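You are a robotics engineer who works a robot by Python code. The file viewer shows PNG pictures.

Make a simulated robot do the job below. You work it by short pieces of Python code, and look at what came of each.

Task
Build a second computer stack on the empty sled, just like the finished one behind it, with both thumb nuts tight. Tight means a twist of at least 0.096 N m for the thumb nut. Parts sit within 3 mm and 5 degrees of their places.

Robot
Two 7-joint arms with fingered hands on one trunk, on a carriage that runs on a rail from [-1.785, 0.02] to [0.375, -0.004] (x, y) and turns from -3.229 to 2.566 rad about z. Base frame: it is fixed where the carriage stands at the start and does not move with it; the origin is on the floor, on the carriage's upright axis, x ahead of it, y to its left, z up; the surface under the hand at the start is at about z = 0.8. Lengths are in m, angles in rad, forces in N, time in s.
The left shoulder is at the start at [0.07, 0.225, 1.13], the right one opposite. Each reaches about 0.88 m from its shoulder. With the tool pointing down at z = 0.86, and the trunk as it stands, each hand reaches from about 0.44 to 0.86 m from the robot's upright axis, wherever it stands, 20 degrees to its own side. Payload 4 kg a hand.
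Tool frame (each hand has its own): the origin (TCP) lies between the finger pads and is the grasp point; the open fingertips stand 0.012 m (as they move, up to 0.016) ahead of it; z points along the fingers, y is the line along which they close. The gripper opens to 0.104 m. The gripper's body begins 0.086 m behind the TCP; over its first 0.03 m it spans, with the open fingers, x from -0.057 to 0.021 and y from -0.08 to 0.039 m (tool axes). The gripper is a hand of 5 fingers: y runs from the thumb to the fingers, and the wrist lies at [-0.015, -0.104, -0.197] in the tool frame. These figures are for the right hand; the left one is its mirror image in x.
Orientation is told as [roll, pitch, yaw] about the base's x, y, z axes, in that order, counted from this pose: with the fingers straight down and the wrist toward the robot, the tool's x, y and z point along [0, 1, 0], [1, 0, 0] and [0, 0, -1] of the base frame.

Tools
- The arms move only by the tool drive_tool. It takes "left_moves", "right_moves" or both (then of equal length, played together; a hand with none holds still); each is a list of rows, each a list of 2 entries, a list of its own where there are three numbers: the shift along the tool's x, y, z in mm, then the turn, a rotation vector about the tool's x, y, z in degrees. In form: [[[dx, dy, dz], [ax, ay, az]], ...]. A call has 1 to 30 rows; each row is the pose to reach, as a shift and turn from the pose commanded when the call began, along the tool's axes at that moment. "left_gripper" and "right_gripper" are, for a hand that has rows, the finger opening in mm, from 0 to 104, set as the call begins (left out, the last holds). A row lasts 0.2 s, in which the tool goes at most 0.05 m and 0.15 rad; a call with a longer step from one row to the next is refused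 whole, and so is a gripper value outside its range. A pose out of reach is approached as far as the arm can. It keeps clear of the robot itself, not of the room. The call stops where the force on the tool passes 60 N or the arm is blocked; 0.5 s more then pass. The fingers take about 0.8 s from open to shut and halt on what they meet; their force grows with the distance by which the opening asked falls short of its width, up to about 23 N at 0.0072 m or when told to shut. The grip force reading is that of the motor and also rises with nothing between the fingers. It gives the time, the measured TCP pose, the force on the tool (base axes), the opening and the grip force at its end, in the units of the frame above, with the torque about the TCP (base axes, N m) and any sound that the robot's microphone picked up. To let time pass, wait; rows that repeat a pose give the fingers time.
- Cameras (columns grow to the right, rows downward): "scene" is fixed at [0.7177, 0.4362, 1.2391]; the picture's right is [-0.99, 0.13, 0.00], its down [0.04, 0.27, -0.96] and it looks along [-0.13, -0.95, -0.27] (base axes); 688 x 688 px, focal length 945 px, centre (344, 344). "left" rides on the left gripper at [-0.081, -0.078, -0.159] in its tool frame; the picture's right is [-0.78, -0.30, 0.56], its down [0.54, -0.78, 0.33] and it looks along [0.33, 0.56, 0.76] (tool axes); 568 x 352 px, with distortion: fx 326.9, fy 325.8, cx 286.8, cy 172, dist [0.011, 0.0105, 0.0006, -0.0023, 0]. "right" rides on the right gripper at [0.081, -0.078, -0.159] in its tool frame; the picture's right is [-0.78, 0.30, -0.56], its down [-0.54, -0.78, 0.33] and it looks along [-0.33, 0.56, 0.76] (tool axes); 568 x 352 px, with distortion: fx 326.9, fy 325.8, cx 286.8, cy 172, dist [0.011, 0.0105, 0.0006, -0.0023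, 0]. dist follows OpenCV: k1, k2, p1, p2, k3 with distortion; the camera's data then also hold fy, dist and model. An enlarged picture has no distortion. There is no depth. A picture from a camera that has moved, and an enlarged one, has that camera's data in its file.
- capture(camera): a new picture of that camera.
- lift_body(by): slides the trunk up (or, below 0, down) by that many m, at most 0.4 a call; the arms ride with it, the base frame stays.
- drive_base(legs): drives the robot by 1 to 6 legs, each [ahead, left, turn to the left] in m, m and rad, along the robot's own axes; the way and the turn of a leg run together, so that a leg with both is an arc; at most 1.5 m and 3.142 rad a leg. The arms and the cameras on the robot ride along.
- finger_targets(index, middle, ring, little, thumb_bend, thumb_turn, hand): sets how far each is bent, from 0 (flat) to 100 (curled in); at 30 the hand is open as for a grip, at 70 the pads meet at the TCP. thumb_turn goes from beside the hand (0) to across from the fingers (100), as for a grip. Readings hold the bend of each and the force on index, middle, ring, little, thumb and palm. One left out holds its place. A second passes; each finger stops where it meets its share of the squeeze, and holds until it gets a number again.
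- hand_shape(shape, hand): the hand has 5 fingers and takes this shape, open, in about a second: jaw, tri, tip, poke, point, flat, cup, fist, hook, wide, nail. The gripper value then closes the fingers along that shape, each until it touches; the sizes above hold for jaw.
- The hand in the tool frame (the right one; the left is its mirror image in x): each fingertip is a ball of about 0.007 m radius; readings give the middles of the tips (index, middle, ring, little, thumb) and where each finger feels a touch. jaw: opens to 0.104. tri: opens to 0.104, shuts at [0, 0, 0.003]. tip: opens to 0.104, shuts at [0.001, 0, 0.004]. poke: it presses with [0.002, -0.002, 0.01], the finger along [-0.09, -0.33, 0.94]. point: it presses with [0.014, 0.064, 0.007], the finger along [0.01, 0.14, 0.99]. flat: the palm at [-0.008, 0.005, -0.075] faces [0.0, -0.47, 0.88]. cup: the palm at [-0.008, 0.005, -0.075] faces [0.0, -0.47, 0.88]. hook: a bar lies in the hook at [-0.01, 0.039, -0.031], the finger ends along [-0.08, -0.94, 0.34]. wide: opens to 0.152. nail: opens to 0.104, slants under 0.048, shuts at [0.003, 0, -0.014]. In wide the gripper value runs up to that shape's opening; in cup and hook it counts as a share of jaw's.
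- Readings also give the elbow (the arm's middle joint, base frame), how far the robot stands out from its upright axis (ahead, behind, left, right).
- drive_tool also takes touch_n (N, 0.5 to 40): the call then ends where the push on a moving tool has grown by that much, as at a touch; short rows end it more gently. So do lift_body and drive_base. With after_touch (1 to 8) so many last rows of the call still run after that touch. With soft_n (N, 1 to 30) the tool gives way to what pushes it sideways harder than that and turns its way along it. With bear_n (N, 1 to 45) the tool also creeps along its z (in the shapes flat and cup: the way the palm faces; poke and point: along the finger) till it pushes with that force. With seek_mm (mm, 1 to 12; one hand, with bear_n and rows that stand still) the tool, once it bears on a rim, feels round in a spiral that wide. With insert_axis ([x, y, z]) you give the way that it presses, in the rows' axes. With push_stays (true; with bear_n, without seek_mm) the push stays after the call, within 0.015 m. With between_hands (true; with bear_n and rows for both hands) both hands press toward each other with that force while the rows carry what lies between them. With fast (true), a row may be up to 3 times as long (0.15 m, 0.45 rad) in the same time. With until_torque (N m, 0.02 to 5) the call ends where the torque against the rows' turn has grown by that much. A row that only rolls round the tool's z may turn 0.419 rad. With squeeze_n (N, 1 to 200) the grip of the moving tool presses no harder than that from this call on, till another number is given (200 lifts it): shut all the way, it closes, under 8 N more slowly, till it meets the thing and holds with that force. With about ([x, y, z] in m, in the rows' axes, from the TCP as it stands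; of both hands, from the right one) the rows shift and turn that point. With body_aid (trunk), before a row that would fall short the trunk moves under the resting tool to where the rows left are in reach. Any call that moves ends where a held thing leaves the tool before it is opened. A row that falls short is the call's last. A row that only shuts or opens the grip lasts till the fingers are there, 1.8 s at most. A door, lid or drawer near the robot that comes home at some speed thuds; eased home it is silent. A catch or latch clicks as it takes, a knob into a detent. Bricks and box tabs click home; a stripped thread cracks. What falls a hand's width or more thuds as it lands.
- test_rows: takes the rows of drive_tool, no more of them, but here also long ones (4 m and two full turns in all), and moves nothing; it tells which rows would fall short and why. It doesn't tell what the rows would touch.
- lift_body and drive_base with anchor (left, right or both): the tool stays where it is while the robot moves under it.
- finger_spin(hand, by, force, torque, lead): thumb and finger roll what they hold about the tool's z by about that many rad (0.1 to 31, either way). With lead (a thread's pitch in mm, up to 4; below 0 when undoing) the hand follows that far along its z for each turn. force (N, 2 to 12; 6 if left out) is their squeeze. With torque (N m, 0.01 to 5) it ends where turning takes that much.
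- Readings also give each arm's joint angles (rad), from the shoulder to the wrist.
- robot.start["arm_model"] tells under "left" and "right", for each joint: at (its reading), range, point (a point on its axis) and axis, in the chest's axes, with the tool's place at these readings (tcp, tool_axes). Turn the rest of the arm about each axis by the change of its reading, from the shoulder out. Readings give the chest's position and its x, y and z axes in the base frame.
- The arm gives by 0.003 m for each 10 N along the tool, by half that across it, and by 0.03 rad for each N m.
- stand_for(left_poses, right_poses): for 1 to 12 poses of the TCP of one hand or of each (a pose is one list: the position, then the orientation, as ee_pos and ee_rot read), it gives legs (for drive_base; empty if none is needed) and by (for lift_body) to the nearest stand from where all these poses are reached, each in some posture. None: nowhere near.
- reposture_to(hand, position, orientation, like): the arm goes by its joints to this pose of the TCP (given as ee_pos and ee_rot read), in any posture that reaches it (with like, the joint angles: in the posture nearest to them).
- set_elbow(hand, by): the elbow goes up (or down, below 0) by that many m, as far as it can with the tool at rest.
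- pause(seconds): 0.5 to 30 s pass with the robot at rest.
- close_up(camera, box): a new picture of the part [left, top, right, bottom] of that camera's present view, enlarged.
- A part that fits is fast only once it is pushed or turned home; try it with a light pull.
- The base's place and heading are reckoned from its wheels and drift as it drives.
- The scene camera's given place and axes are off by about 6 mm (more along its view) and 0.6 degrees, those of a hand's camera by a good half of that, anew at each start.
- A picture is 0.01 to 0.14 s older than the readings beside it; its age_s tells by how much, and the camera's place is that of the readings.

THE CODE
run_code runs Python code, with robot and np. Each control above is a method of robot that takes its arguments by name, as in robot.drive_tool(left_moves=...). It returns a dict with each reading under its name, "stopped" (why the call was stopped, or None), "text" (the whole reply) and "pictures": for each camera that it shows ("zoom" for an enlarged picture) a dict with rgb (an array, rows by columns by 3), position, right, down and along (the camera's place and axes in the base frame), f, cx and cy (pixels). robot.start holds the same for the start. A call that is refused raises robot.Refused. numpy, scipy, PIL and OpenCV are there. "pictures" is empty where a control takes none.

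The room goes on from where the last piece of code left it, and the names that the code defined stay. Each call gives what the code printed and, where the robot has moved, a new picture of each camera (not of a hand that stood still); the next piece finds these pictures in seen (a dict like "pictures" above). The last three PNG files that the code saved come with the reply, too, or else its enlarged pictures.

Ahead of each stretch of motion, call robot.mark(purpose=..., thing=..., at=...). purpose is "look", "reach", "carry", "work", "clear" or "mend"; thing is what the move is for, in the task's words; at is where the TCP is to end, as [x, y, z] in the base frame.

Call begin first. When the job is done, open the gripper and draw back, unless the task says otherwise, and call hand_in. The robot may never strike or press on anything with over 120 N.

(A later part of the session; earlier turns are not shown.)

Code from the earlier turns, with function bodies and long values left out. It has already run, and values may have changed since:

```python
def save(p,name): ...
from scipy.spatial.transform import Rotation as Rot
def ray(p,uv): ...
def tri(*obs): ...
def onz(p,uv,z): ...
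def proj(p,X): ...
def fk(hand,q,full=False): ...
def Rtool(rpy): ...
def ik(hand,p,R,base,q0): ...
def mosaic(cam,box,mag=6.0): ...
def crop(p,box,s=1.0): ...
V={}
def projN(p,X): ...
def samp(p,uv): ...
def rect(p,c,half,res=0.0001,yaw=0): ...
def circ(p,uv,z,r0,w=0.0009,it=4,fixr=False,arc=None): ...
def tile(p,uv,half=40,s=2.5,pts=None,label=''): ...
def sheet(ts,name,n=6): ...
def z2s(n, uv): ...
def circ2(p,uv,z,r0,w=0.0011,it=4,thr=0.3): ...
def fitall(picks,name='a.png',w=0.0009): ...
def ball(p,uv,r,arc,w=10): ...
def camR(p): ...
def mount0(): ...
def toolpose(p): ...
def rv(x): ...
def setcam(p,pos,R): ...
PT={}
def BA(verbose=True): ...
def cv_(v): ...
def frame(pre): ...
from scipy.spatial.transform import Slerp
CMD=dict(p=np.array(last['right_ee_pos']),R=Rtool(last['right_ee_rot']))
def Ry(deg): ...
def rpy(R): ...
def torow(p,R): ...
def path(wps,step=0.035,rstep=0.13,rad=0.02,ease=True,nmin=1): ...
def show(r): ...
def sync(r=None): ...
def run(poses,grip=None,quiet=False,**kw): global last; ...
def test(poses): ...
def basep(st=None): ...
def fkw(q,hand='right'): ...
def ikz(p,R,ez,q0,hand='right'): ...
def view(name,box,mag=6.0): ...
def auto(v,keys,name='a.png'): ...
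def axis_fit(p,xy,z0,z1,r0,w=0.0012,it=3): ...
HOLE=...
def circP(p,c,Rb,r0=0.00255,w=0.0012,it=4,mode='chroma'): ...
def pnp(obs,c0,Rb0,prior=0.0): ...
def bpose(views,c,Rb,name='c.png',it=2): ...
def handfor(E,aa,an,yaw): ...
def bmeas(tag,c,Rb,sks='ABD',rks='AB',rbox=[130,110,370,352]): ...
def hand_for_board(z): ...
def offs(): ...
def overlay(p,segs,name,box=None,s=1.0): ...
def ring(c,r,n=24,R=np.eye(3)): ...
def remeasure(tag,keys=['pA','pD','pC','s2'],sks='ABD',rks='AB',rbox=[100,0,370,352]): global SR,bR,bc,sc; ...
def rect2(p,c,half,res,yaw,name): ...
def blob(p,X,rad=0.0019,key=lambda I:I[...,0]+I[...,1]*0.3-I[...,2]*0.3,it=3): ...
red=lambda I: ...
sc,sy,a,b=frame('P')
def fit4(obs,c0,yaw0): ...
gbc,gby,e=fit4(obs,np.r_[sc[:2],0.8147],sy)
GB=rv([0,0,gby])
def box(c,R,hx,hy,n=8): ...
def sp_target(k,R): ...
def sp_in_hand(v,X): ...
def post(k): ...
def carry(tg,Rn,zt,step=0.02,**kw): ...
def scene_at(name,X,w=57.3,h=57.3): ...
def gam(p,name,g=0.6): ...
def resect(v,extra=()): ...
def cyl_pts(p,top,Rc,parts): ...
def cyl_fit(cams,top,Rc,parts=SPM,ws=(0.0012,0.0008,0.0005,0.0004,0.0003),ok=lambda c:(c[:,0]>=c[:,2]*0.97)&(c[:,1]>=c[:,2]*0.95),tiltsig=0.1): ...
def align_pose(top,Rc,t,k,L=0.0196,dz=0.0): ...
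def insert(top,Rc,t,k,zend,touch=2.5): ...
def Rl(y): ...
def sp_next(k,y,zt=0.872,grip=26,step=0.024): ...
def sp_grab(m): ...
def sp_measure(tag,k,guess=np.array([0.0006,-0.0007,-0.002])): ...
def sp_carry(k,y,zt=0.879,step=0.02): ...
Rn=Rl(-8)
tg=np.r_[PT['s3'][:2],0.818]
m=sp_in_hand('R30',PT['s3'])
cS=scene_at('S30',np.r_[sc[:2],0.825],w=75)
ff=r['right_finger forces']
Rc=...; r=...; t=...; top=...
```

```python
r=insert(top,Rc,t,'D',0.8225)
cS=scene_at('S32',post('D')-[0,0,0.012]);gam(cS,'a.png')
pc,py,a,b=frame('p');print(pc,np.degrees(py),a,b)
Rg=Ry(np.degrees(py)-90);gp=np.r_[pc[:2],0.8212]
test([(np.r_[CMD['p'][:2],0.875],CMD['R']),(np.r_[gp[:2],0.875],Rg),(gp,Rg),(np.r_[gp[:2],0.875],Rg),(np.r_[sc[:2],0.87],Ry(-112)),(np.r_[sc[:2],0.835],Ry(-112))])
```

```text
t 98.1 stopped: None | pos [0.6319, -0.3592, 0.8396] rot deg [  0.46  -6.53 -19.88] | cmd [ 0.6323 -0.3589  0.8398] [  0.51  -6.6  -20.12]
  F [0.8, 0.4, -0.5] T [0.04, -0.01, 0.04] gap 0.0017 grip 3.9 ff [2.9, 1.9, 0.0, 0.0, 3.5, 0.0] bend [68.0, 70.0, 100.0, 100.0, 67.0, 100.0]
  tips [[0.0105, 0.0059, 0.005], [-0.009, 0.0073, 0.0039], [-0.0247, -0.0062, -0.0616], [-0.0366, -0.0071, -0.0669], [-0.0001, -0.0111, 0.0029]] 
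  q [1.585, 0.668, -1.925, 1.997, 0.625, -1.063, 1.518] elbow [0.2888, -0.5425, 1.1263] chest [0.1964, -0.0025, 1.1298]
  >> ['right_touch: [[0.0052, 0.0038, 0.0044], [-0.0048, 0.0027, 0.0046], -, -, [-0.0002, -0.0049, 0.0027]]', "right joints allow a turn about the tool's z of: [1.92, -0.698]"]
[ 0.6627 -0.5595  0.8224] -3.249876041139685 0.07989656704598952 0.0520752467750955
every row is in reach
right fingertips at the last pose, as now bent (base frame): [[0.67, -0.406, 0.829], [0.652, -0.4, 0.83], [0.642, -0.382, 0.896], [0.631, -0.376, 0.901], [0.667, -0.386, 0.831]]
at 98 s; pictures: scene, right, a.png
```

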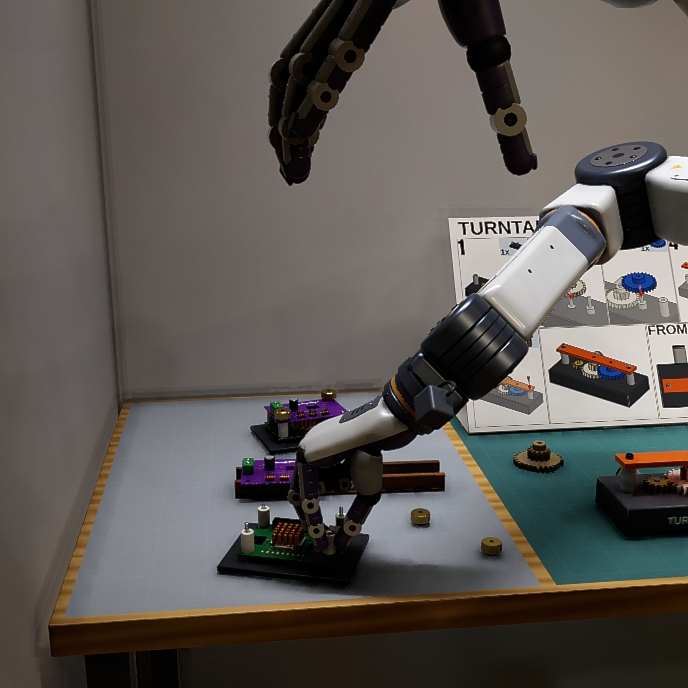

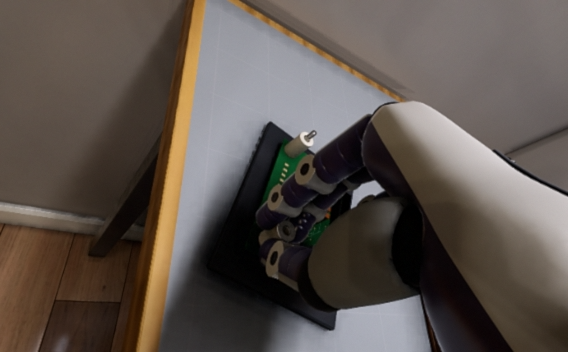

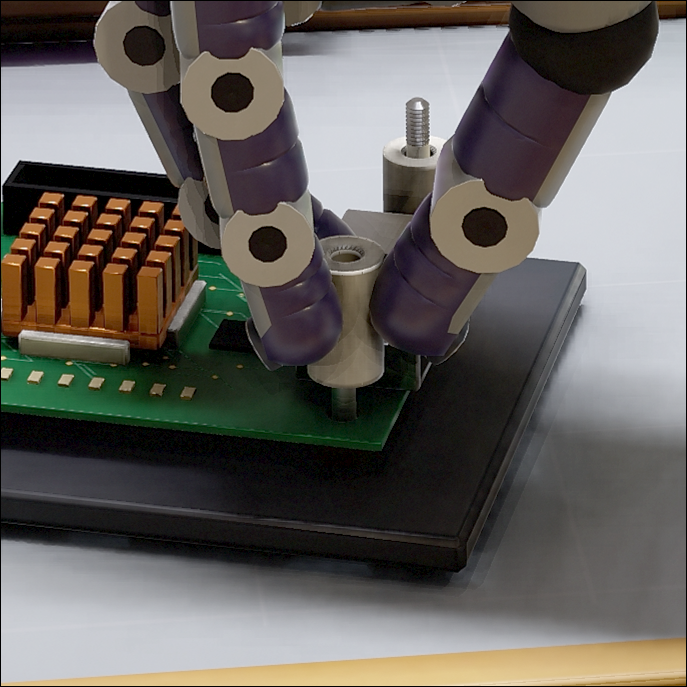

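```python
robot.mark(purpose='clear',thing='spacer',at=np.r_[CMD['p'][:2],0.875].tolist())
run([(CMD['p'],CMD['R'])],grip=24,quiet=True)
p0=CMD['p'].copy();Rm=Slerp([0,1],Rot.from_matrix([CMD['R'],Rg]))(0.15).as_matrix()
run(path([(np.r_[p0[:2],0.874],CMD['R']),(np.r_[p0[:2]+0.15*(gp[:2]-p0[:2]),0.877],Rm)],step=0.026,rad=0.012),quiet=True)
robot.mark(purpose='reach',thing='purple board',at=gp.tolist())
r=run(path([(np.r_[gp[:2],0.875],Rg),(gp,Rg)],step=0.02,rad=0.015),grip=82)
view('R33',[130,110,370,352],3.0);gam(V['R33'],'b.png',0.8)
cS=scene_at('S33',np.r_[sc[:2],0.825],w=75);gam(cS,'a.png',0.8)
t,R=toolpose(V['R33']);cR=cv_('R33');PR=rv([0,0,py])
for k in 'AB':
    u,rr,E=circP(cR,pc+PR@HOLE[k],PR,w=0.0016,it=6);X=onz(cR,u,pc[2]);print(k,(X-pc-PR@HOLE[k])*1000,rr)
print('board in tool',R.T@(pc-t))
```

```text
t 104.2 stopped: None | pos [0.6619, -0.5592, 0.82] rot deg [ -0.11   0.17 -92.93] | cmd [ 0.6627 -0.5595  0.8212] [  0.     0.   -93.25]
  F [-0.9, 0.6, -0.2] T [-0.02, 0.02, 0.0] gap 0.083 grip 0.1 ff [0.0, 0.1, 0.1, 0.1, 0.0, 0.0] bend [38.0, 39.0, 95.0, 97.0, 38.0, 99.0]
  tips [[0.0089, 0.0486, 0.004], [-0.0089, 0.0478, 0.0039], [-0.0242, -0.0069, -0.0547], [-0.0358, -0.0097, -0.0614], [0.0, -0.0488, 0.0033]] 
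  q [1.489, 0.459, -1.803, 1.199, 0.984, -1.511, 1.95] elbow [0.3507, -0.5048, 1.1047] chest [0.1963, -0.0032, 1.1345]
  >> ["right joints allow a turn about the tool's z of: [0.873, -2.793]"]
A [-0.0229  0.2647  0.    ] 0.0024854372060534855
B [0.1464 0.1372 0.    ] 0.002573422596625432
board in tool [ 0.0009  0.0006 -0.0024]
at 104 s; pictures: scene, right, b.png, a.png
```

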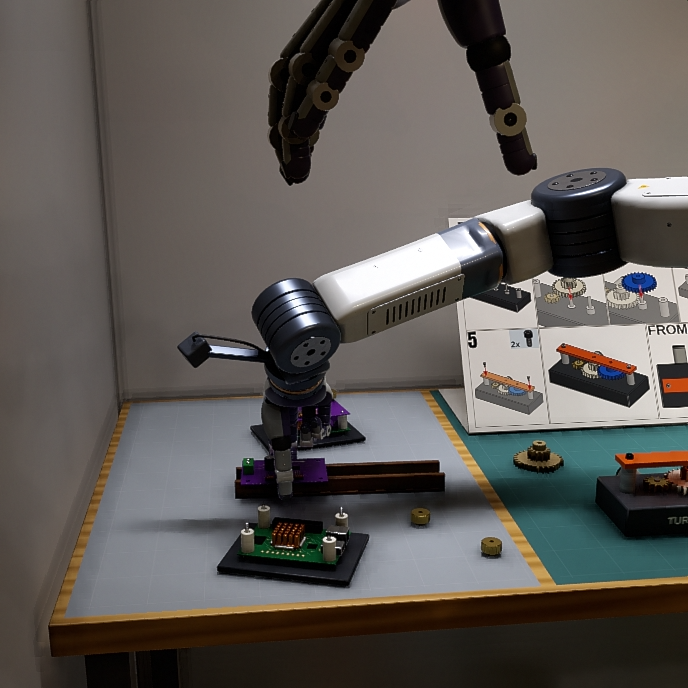

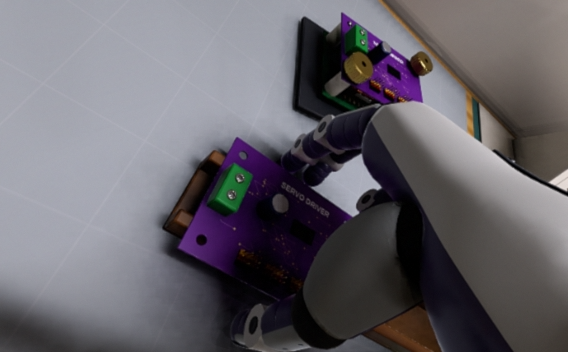

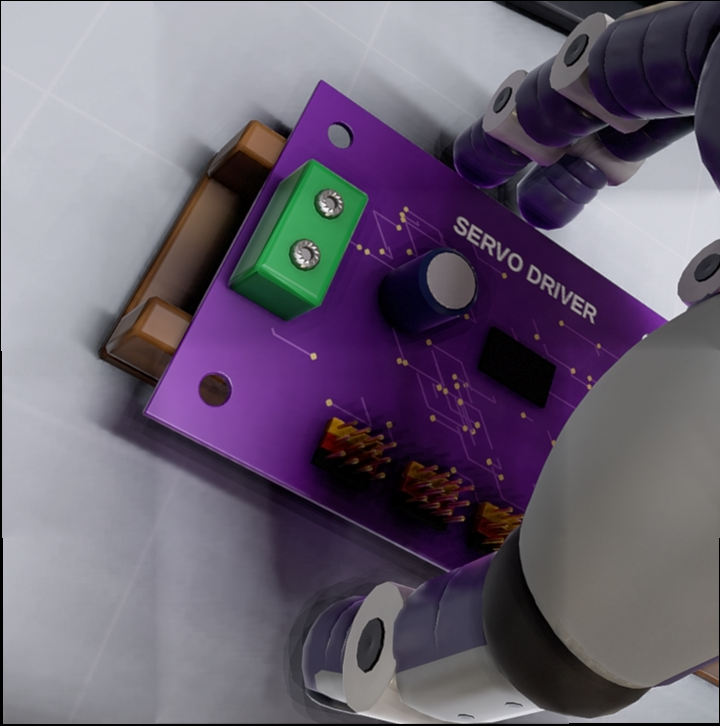

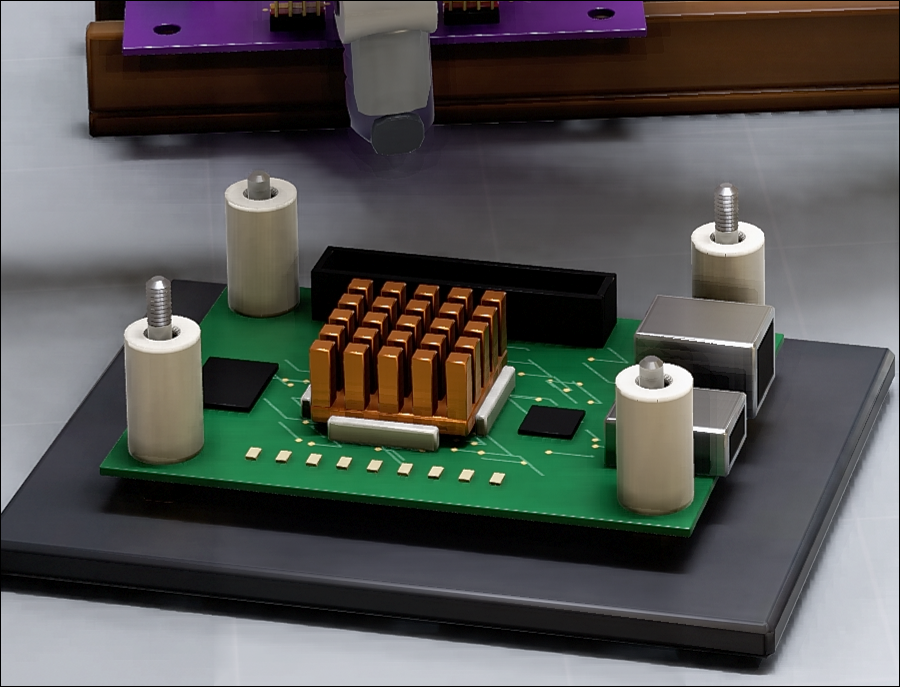

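```python
q=(CMD['p']+CMD['R']@np.array([0.0009,0.0004,-0.0006]),CMD['R'])
r=run([q]*5,grip=56,squeeze_n=5)
view('R34',[130,110,370,352],3.0);gam(V['R34'],'b.png',0.8)
cS=scene_at('S34',pc);gam(cS,'a.png',0.8)
bc,bR=bpose([(cS,'AD'),(cv_('R34'),'AB')],pc,PR,it=3)
```

```text
t 105.6 stopped: None | pos [0.6632, -0.5603, 0.8211] rot deg [ -0.11   0.17 -92.88] | cmd [ 0.6636 -0.56    0.8218] [  0.     0.   -93.25]
  F [-0.1, 0.0, -0.3] T [-0.03, -0.03, -0.03] gap 0.0616 grip 5.2 ff [2.1, 1.7, 0.1, 0.1, 4.0, 0.0] bend [46.0, 47.0, 100.0, 100.0, 46.0, 99.0]
  tips [[0.0091, 0.0383, 0.0039], [-0.009, 0.0374, 0.0036], [-0.0247, -0.0065, -0.0612], [-0.0361, -0.007, -0.0673], [0.0001, -0.0379, 0.0032]] 
  q [1.491, 0.457, -1.801, 1.194, 0.984, -1.51, 1.946] elbow [0.3473, -0.5009, 1.1066] chest [0.1963, -0.0031, 1.1345]
  >> ['right_mean force: [-0.05, -0.07, 0.21]', 'right_touch: [[0.0092, 0.0347, -0.0015], [-0.0092, 0.0327, 0.0003], -, -, [0.0, -0.0328, -0.0006]]', "right joints allow a turn about the tool's z of: [0.873, -2.618]"]
Traceback (most recent call last):
  File "code66", line 5, in <module>
    bc,bR=bpose([(cS,'AD'),(cv_('R34'),'AB')],pc,PR,it=3)
          ~~~~~^^^^^^^^^^^^^^^^^^^^^^^^^^^^^^^^^^^^^^^^^^
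  File "code25", line 33, in bpose
    u,r,E=circP(p,c+Rb@HOLE[k],Rb);obs.append((p,HOLE[k],u));hf=int(max(30,1.5*np.abs(E-u).max()))
          ~~~~~^^^^^^^^^^^^^^^^^^^
  File "code25", line 16, in circP
    s=least_squares(lambda x:np.r_[np.hypot(E[:,0]-x[0],E[:,1]-x[1])-x[2],2*(x[2]-r0*1000)],[0,0,r*1000],loss='cauchy',f_scale=0.1)
  File "code25", line 16, in <lambda>
    s=least_squares(lambda x:np.r_[np.hypot(E[:,0]-x[0],E[:,1]-x[1])-x[2],2*(x[2]-r0*1000)],[0,0,r*1000],loss='cauchy',f_scale=0.1)
                                            ~^^^^^
IndexError: too many indices for array: array is 1-dimensional, but 2 were indexed
at 106 s; pictures: scene, right, b.png, a.png
```

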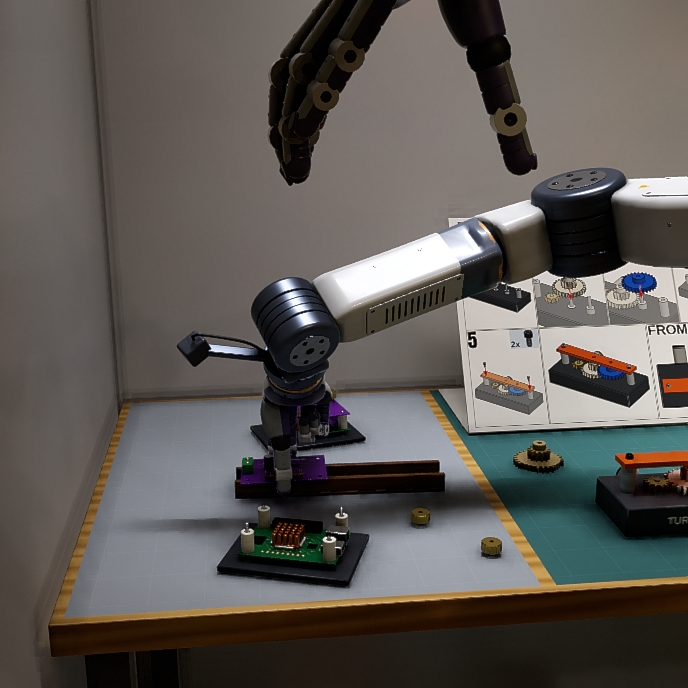

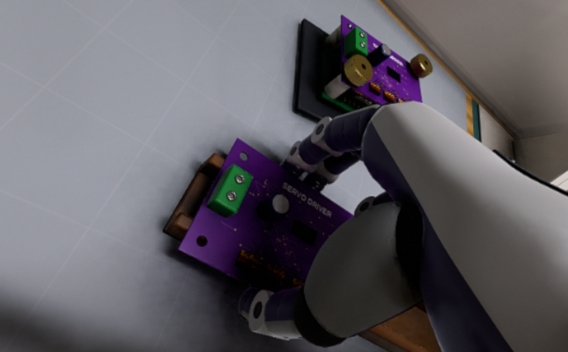

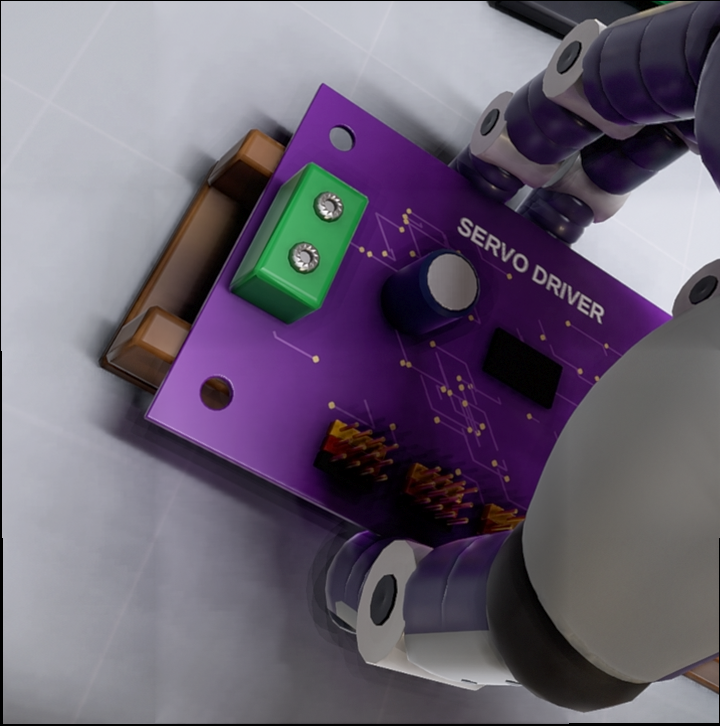

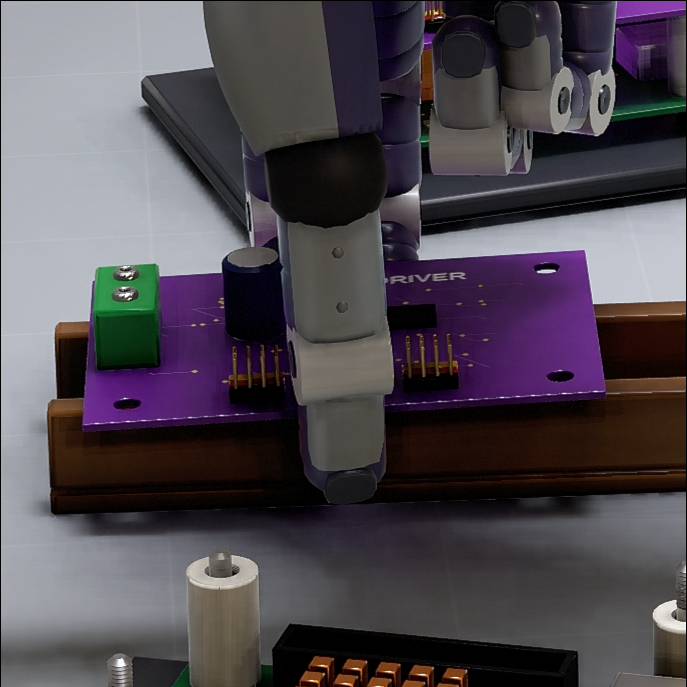

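```python
p0=CMD['p'].copy();R_=CMD['R'].copy()
robot.mark(purpose='carry',thing='purple board',at=[float(sc[0]),float(sc[1]),0.836])
r=run([(p0+[0,0,z],R_) for z in (0.002,0.006,0.012,0.019,0.025)])
view('R35',[130,110,370,352],3.0);gam(V['R35'],'b.png',0.8)
cS=scene_at('S35',pc+[0,0,0.025]);gam(cS,'a.png',0.8)
```

```text
t 107.0 stopped: None | pos [0.6645, -0.5593, 0.8452] rot deg [ -0.11   0.06 -92.88] | cmd [ 0.6636 -0.56    0.8468] [  0.     0.   -93.25]
  F [0.7, 0.9, 0.4] T [0.02, 0.0, 0.03] gap 0.0616 grip 5.7 ff [2.3, 1.8, 0.0, 0.0, 4.2, 0.1] bend [46.0, 47.0, 100.0, 100.0, 46.0, 100.0]
  tips [[0.0091, 0.0383, 0.0039], [-0.009, 0.0374, 0.0036], [-0.0254, -0.0047, -0.0642], [-0.0356, -0.0057, -0.0687], [0.0001, -0.0379, 0.0032]] 
  q [1.524, 0.468, -1.78, 1.218, 0.997, -1.55, 1.929] elbow [0.3487, -0.5089, 1.1183] chest [0.1962, -0.003, 1.1345]
  >> ['right_touch: [[0.0091, 0.0352, -0.0016], [-0.0095, 0.0332, 0.0007], -, -, [0.0001, -0.0333, -0.0013]]', "right joints allow a turn about the tool's z of: [0.873, -2.793]"]
at 107 s; pictures: scene, right, b.png, a.png
```

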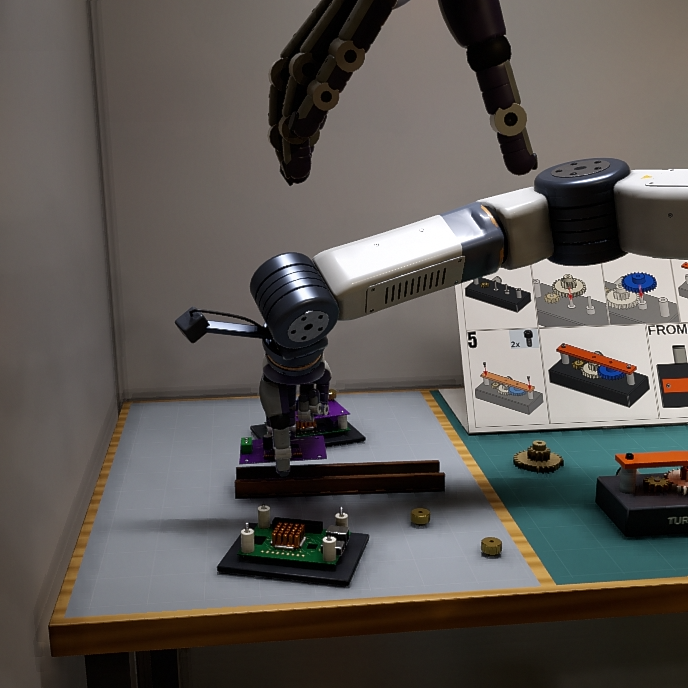

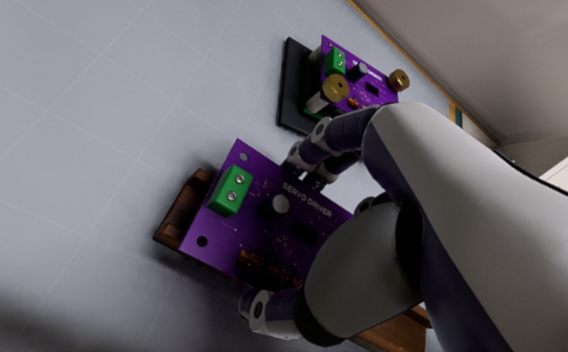

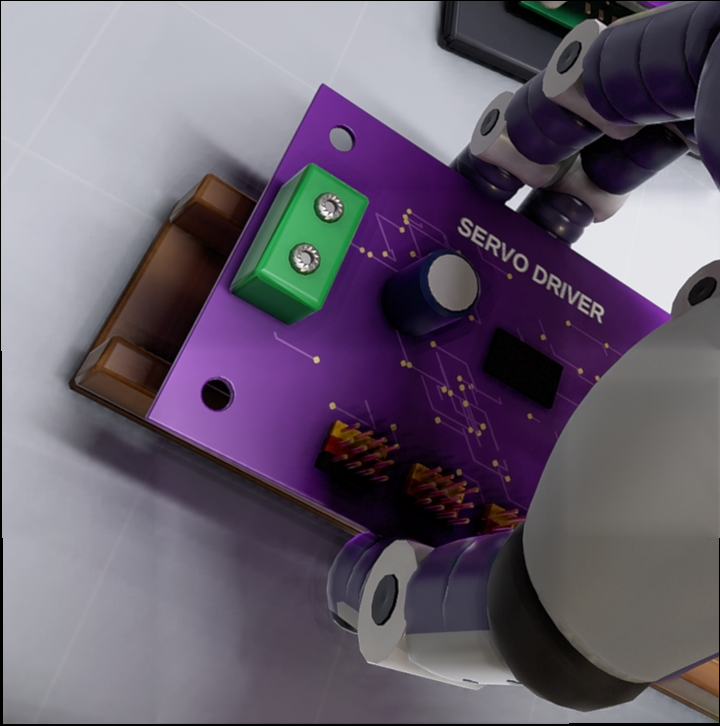

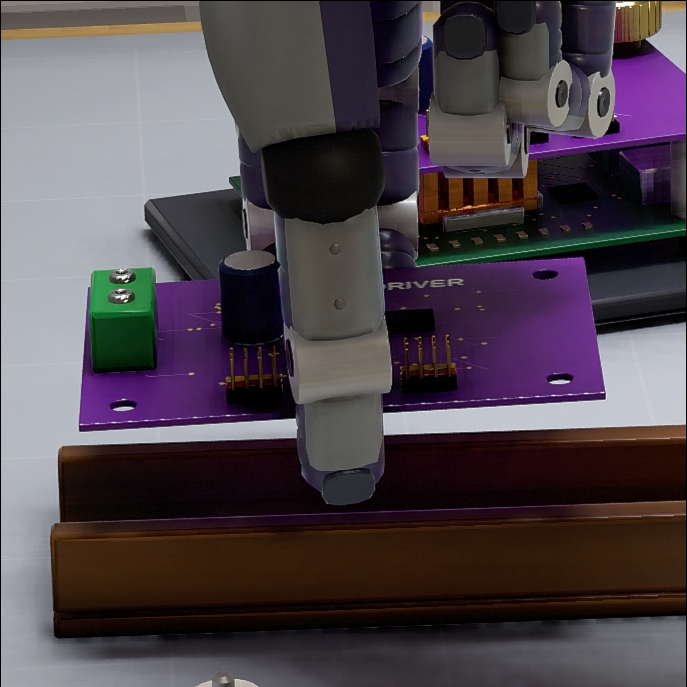

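```python
cR=cv_('R35')
obs=[(cS,HOLE['C'],np.array([545,274.])),(cS,HOLE['A'],np.array([123,405.])),(cS,HOLE['D'],np.array([559,378.])),(cR,HOLE['B'],np.array([342,138.])),(cR,HOLE['A'],np.array([217,394.]))]
bc,bR,e=pnp(obs,pc+[0,0,0.025],PR);bc,bR=bpose([(cS,'ACD'),(cR,'AB')],bc,bR,it=2)
t,R=toolpose(V['R35']);hb_t=R.T@(bc-t);hb_R=R.T@bR;print(hb_t)
tg,Rs=hand_for_board(0.8515);print(tg,np.degrees(rpy(Rs)))
p0=CMD['p'].copy()
ps=path([(np.r_[p0[:2],0.869],CMD['R']),(np.r_[tg[:2],0.869],Rs),(tg,Rs)],step=0.018,rad=0.012)
test(ps+[(tg-[0,0,0.016],Rs)])
r=run(ps)
cS=scene_at('S36',np.r_[sc[:2],0.84],w=66);gam(cS,'a.png',0.8)
view('R36',[90,20,370,352],3.0);gam(V['R36'],'b.png',0.8)
```

```text
board [ 0.6639 -0.5597  0.8483] [-0.5027  1.667  -2.6132] res [-0.28  0.25 -0.39  0.06 -0.31 -0.02  0.6   0.09  0.34  0.3   0.   -0.  ]
[-0.0003  0.0008 -0.0028]
[ 0.6633 -0.3957  0.8487] [   1.5163    0.5853 -110.3855]
every row is in reach
right fingertips at the last pose, as now bent (base frame): [[0.659, -0.435, 0.828], [0.642, -0.428, 0.827], [0.64, -0.383, 0.895], [0.63, -0.378, 0.9], [0.677, -0.36, 0.829]]
t 110.1 stopped: None | pos [0.6647, -0.3953, 0.8491] rot deg [   1.38    0.63 -110.29] | cmd [ 0.6633 -0.3957  0.8487] [   1.52    0.59 -110.39]
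  F [0.5, -0.2, -0.3] T [-0.04, -0.02, 0.0] gap 0.0615 grip 4.9 ff [2.2, 1.8, 0.0, 0.0, 4.0, 0.0] bend [46.0, 47.0, 100.0, 100.0, 46.0, 100.0]
  tips [[0.0091, 0.0383, 0.0039], [-0.009, 0.0374, 0.0036], [-0.0254, -0.0047, -0.0642], [-0.0356, -0.0057, -0.0687], [0.0001, -0.0379, 0.0032]] 
  q [1.559, 0.213, -1.824, 1.319, 1.232, -1.822, 2.51] elbow [0.4104, -0.4491, 1.1251] chest [0.1963, -0.003, 1.1343]
  >> ['right_touch: [[0.0085, 0.0356, -0.0019], [-0.0093, 0.0331, 0.0005], -, -, [0.0005, -0.0335, -0.0004]]', "right joints allow a turn about the tool's z of: [0.698, -2.094]"]
at 110 s; pictures: scene, right, c.png, a.png, b.png
```

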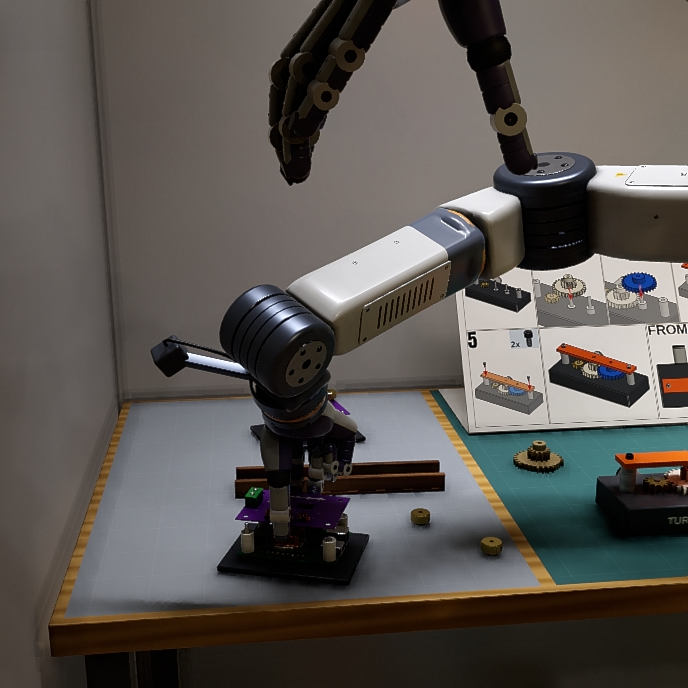

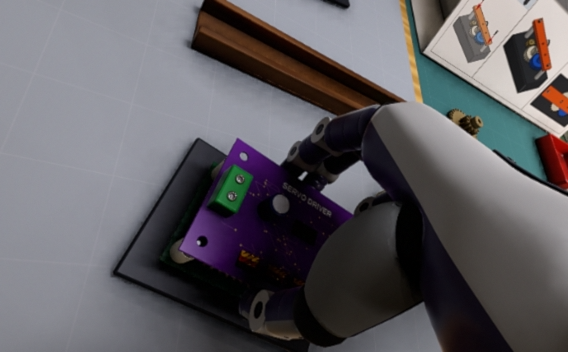

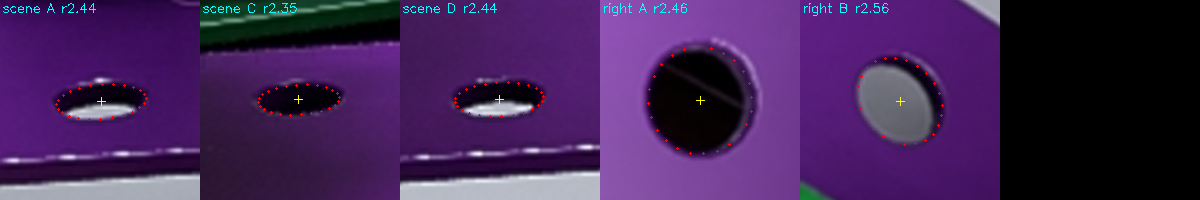

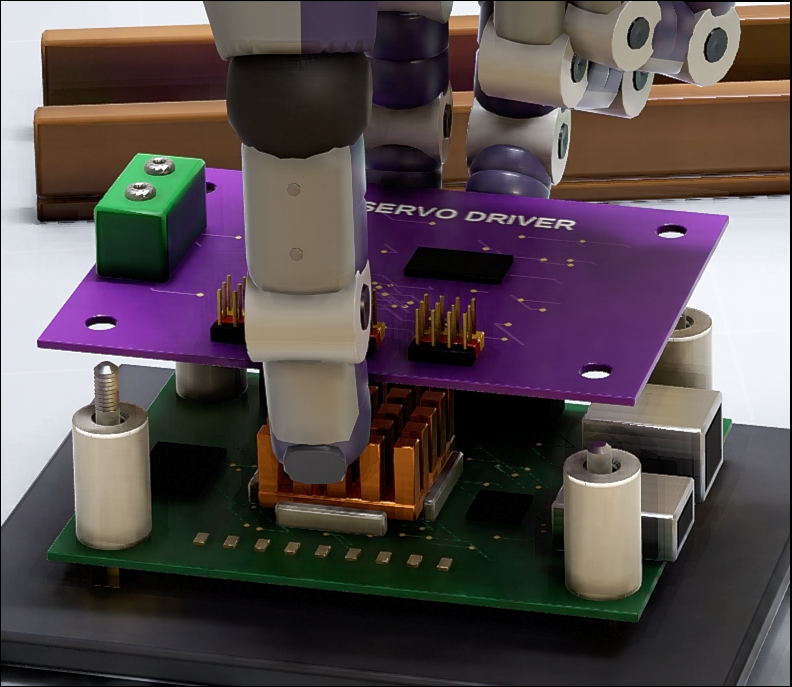

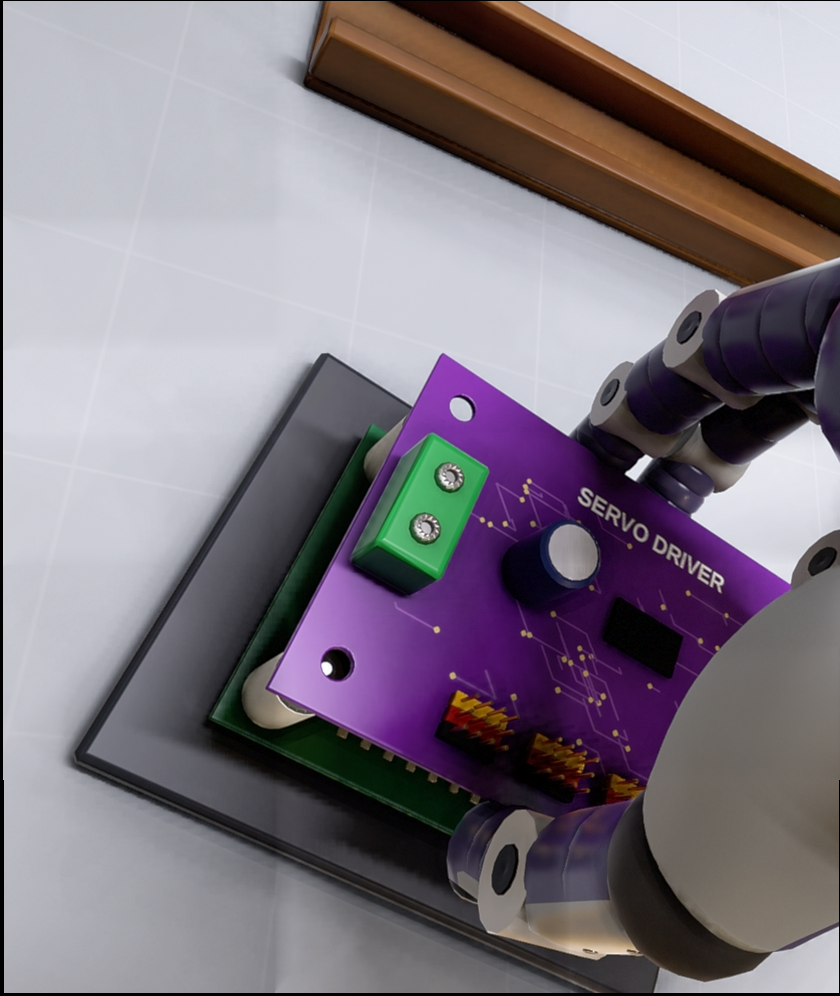

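```python
c0=cv_('R36')
ex=[(gbc+GB@np.array([0.048,0.034,0]),np.array([210.,720.5])),(gbc+GB@np.array([0.048,-0.034,0]),np.array([373.,424.])),(post('A'),np.array([326.,667.]))]
print([projN(c0,X) for X,u in ex])
cR,t,R=resect('R36',ex)
print([projN(cR,X) for X,u in ex])
bc,bR=bpose([(cS,'ACD'),(cR,'AB')],t+R@hb_t,R@hb_R,it=3);offs()
print('scene tips',projN(cS,post('A')),projN(cS,post('D')))
overlay(cR,[box(gbc,GB,0.048,0.034,50),ring(post('A'),0.0009)],'b.png',[180,380,500,800],2.5)
```

```text
[array([213.9711, 715.6268]), array([374.2741, 422.1645]), array([330.135 , 667.4644])]
resect 3 [-0.6141 -0.708  -0.3208 -0.298  -0.5096  1.065 ] rms 0.29127930211083225
[array([210.1907, 718.9044]), array([372.0391, 423.9545]), array([326.5036, 670.8346])]
board [ 0.6632 -0.3963  0.8519] [ -0.1153  -0.2054 -20.0057] res [ 0.05  0.02 -0.06 -0.01 -0.07  0.01  0.08 -0.01 -0.    0.02 -0.   -0.  ]
A hole-post mm [0.57 0.1 ] z 0.852
B hole-post mm [0.65 0.07] z 0.8521
C hole-post mm [ 0.61 -0.05] z 0.8518
D hole-post mm [ 0.53 -0.02] z 0.8517
scene tips [106.3678 363.3901] [599.6546 444.2659]
at 110 s; pictures: c.png, b.png
```

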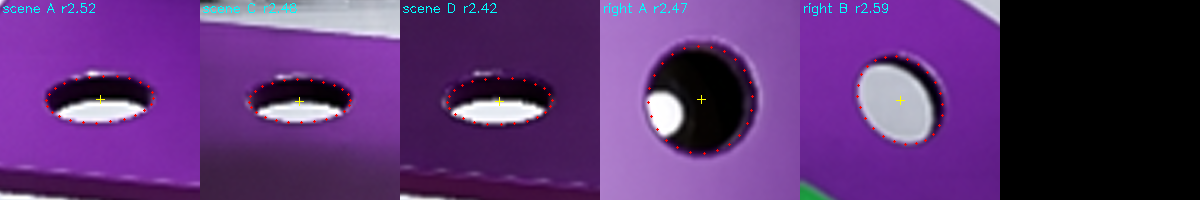

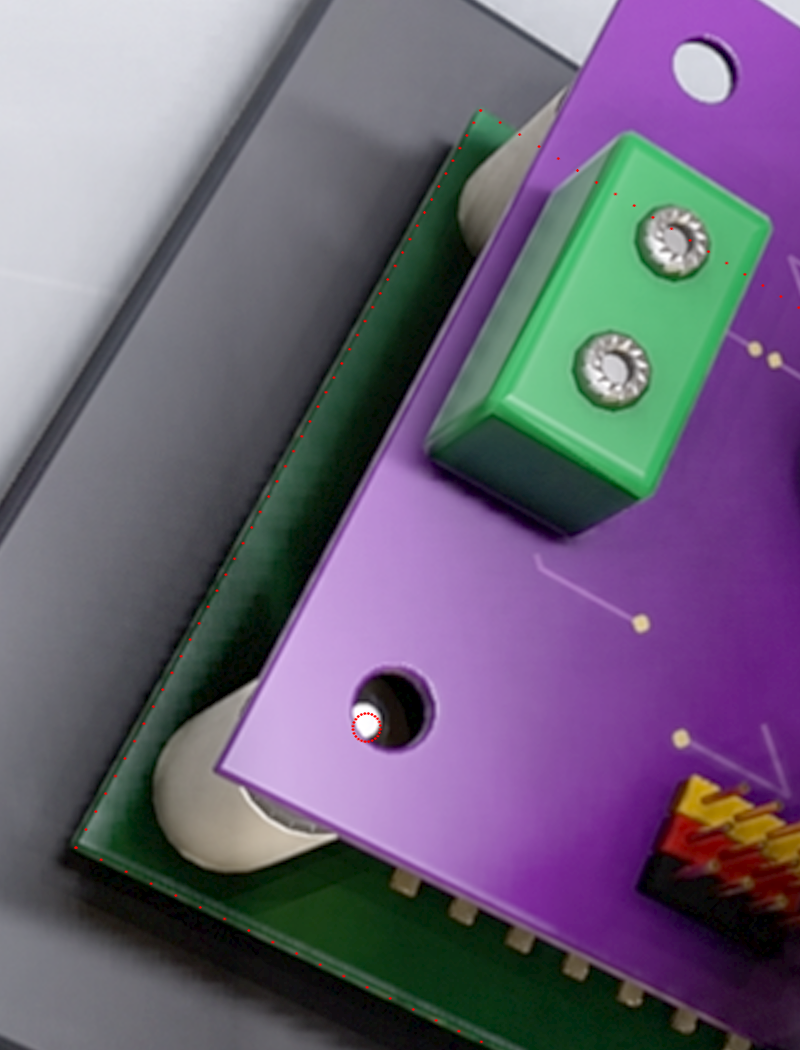

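```python
p0=CMD['p']+[-0.0006,-0.00025,0];R_=CMD['R'].copy()
r=run([(p0+[0,0,-z],R_) for z in (0.002,0.004,0.006,0.008,0.010,0.012,0.0135,0.015)],touch_n=2.5)
if r['stopped']: sync()
cS=scene_at('S37',np.r_[sc[:2],0.835],w=66);gam(cS,'a.png',0.8)
view('R37',[130,110,370,352],3.0);gam(V['R37'],'b.png',0.8)
```

```text
t 112.0 stopped: None | pos [0.6623, -0.3975, 0.8327] rot deg [   1.38    0.63 -110.18] | cmd [ 0.6627 -0.3959  0.8337] [   1.52    0.59 -110.39]
  F [0.3, 0.5, -0.4] T [0.01, 0.04, -0.01] gap 0.0612 grip 4.9 ff [2.3, 2.1, 0.0, 0.0, 4.1, 0.1] bend [46.0, 47.0, 100.0, 100.0, 46.0, 100.0]
  tips [[0.0091, 0.0383, 0.0039], [-0.0081, 0.0355, 0.0035], [-0.0254, -0.0047, -0.0642], [-0.0356, -0.0057, -0.0687], [0.0001, -0.0379, 0.0032]] 
  q [1.532, 0.211, -1.833, 1.309, 1.215, -1.805, 2.515] elbow [0.4104, -0.4468, 1.1164] chest [0.1962, -0.003, 1.1343]
  >> ['right_touch: [[0.009, 0.0347, -0.0036], [-0.0093, 0.0326, 0.0034], -, -, [-0.0002, -0.0329, -0.0013]]', "right joints allow a turn about the tool's z of: [0.873, -2.094]"]
at 112 s; pictures: scene, right, a.png, b.png
```

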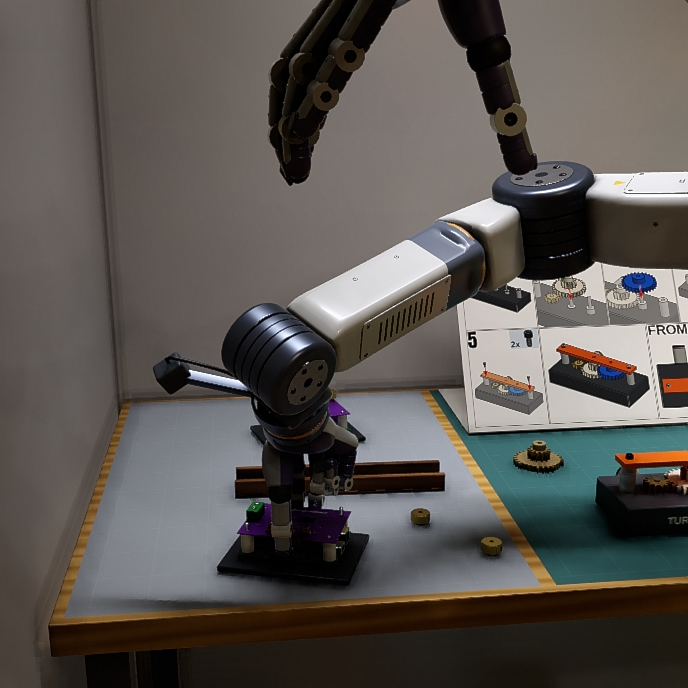

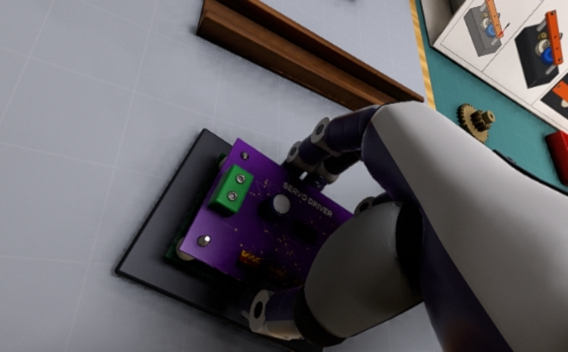

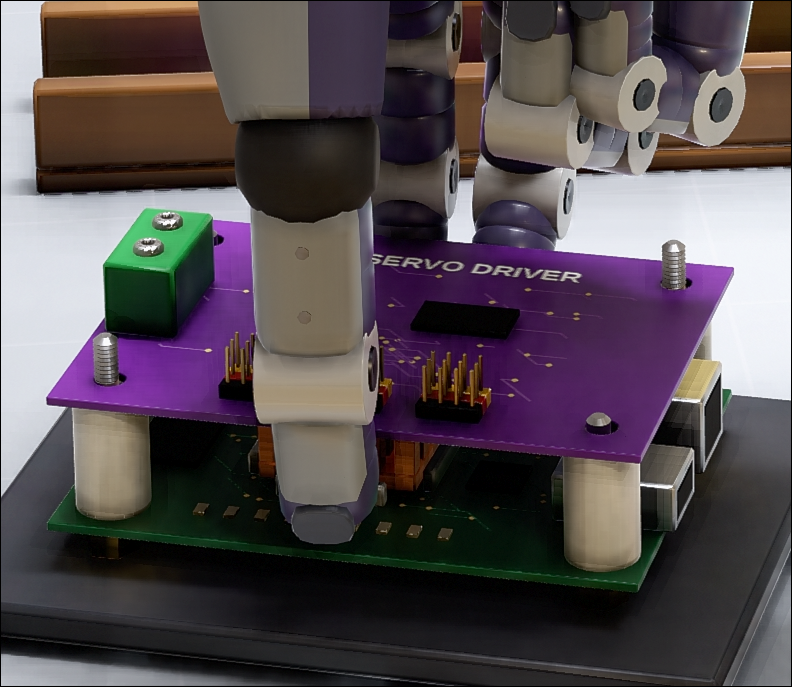

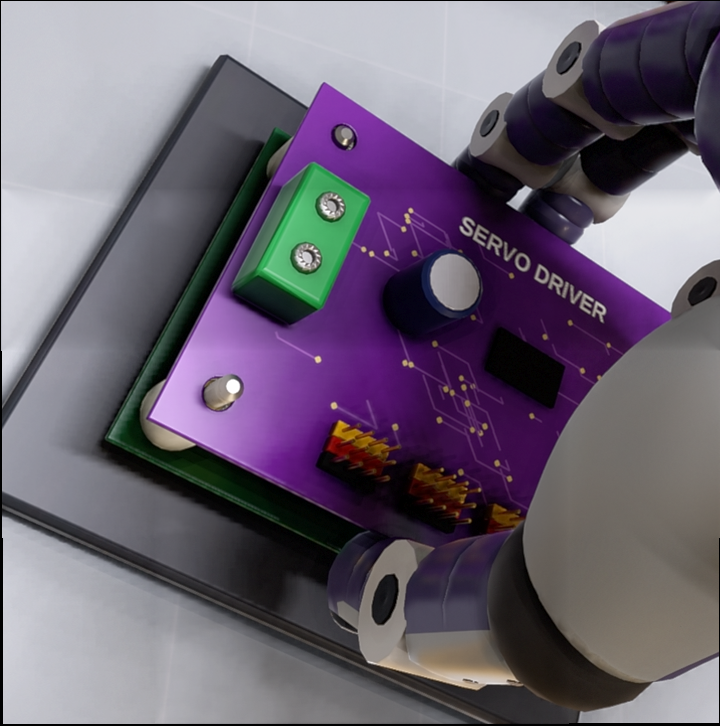

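```python
robot.mark(purpose='clear',thing='purple board',at=np.r_[CMD['p'][:2],0.876].tolist())
run([(CMD['p'],CMD['R'])],grip=82,quiet=True)
p0=CMD['p'].copy()
r=run(path([(np.r_[p0[:2],0.874],CMD['R']),(np.array([0.640,-0.405,0.879]),Ry(-95))],step=0.025,rad=0.012),quiet=True)
robot.mark(purpose='reach',thing='thumb nut',at=[float(PT['n1'][0]),float(PT['n1'][1]),0.8135])
r=robot.hand_shape(shape='tip',hand='right');last=r;show(r)
cS=scene_at('S38',np.r_[sc[:2],0.83],w=66);gam(cS,'a.png',0.8)
cS0=cv_('S0');u=projN(cS0,PT['n2']-[0,0,0.006]);NA=crop(cS0,[u[0]-90,u[1]-80,u[0]+90,u[1]+80],4)
NUTM=[('rim',0.0095,0.0,'all'),('rim',0.0103,0.009,'near'),('side',0.0103,0.0015,0.008),('rim',0.006,0.0127,'near')]
overlay(NA,[cyl_pts(NA,PT['n2'],np.eye(3),NUTM)[0]],'b.png')
Rn=Ry(-15);tg=np.r_[PT['n1'][:2],0.8135]
test([(np.r_[tg[:2],0.87],Rn),(tg,Rn),(np.r_[tg[:2],0.875],Rn),(post('C')+[0,0,0.025],Rn),(post('C'),Rn)])
```

```text
t 115.8 stopped: None | pos [0.6391, -0.4045, 0.8779] rot deg [ -0.4   -0.11 -95.05] | cmd [ 0.64  -0.405  0.879] [  0.   0. -95.]
  F [0.3, 0.9, 0.6] T [0.0, 0.0, 0.02] gap 0.0909 grip 0.1 ff [0.1, 0.0, 0.0, 0.1, 0.0, 0.0] bend [31.0, 90.0, 95.0, 96.0, 35.0, 98.0]
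  tips [[-0.0002, 0.0578, 0.0015], [-0.0089, -0.0044, -0.042], [-0.0246, -0.0071, -0.0546], [-0.0363, -0.008, -0.062], [0.0, -0.0594, 0.0015]] 
  q [1.621, 0.342, -1.833, 1.553, 1.164, -1.787, 2.337] elbow [0.3792, -0.4797, 1.1488] chest [0.1959, -0.0012, 1.1405]
every row is in reach
right fingertips at the last pose, as now bent (base frame): [[0.672, -0.422, 0.842], [0.61, -0.415, 0.891], [0.603, -0.43, 0.899], [0.599, -0.44, 0.906], [0.559, -0.392, 0.842]]
at 118 s; pictures: scene, right, a.png, b.png
```

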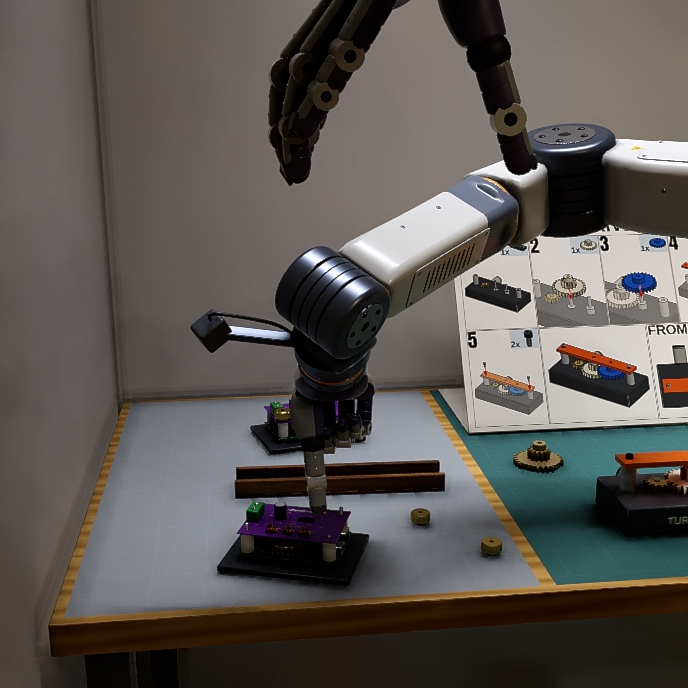

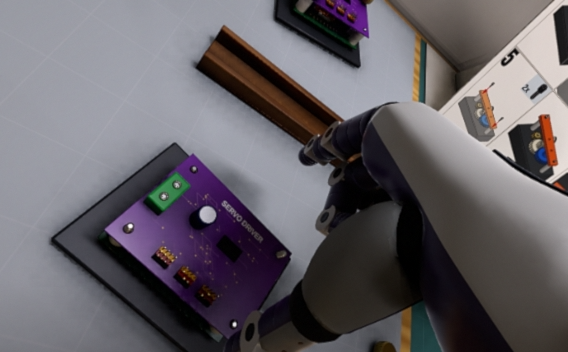

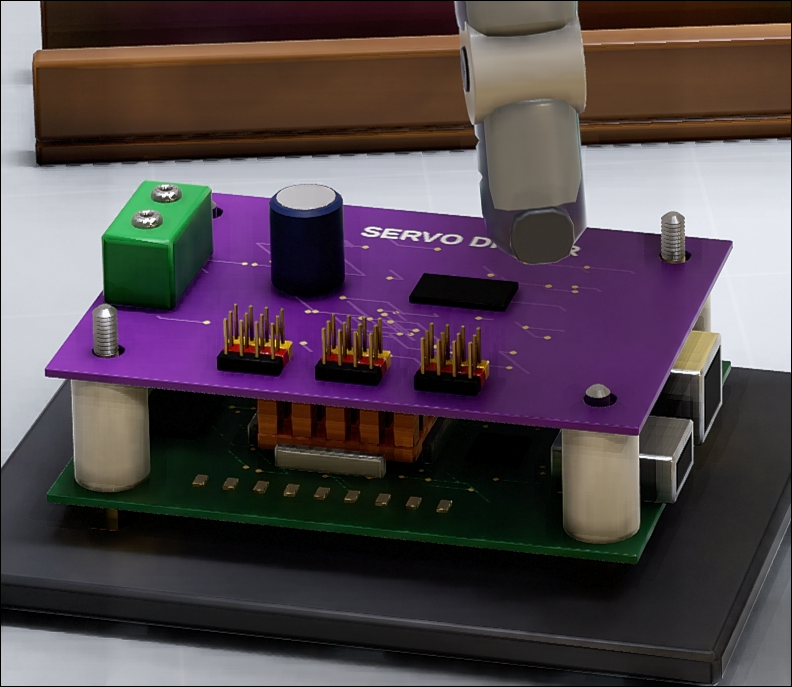

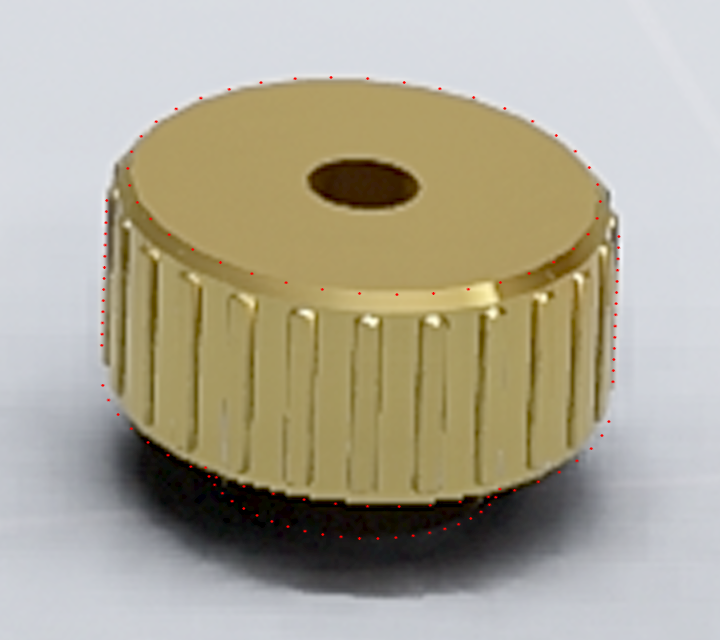

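```python
view('R38',[90,130,310,352],5.0);gam(V['R38'],'b.png',0.8)
c=cv_('R38');print([projN(c,post(k)) for k in 'ABCD'])
```

```text
[array([208.907 , 477.5099]), array([522.8401, 190.2021]), array([974.4729, 612.6128]), array([726.4005, 966.3531])]
at 127 s; pictures: b.png
```

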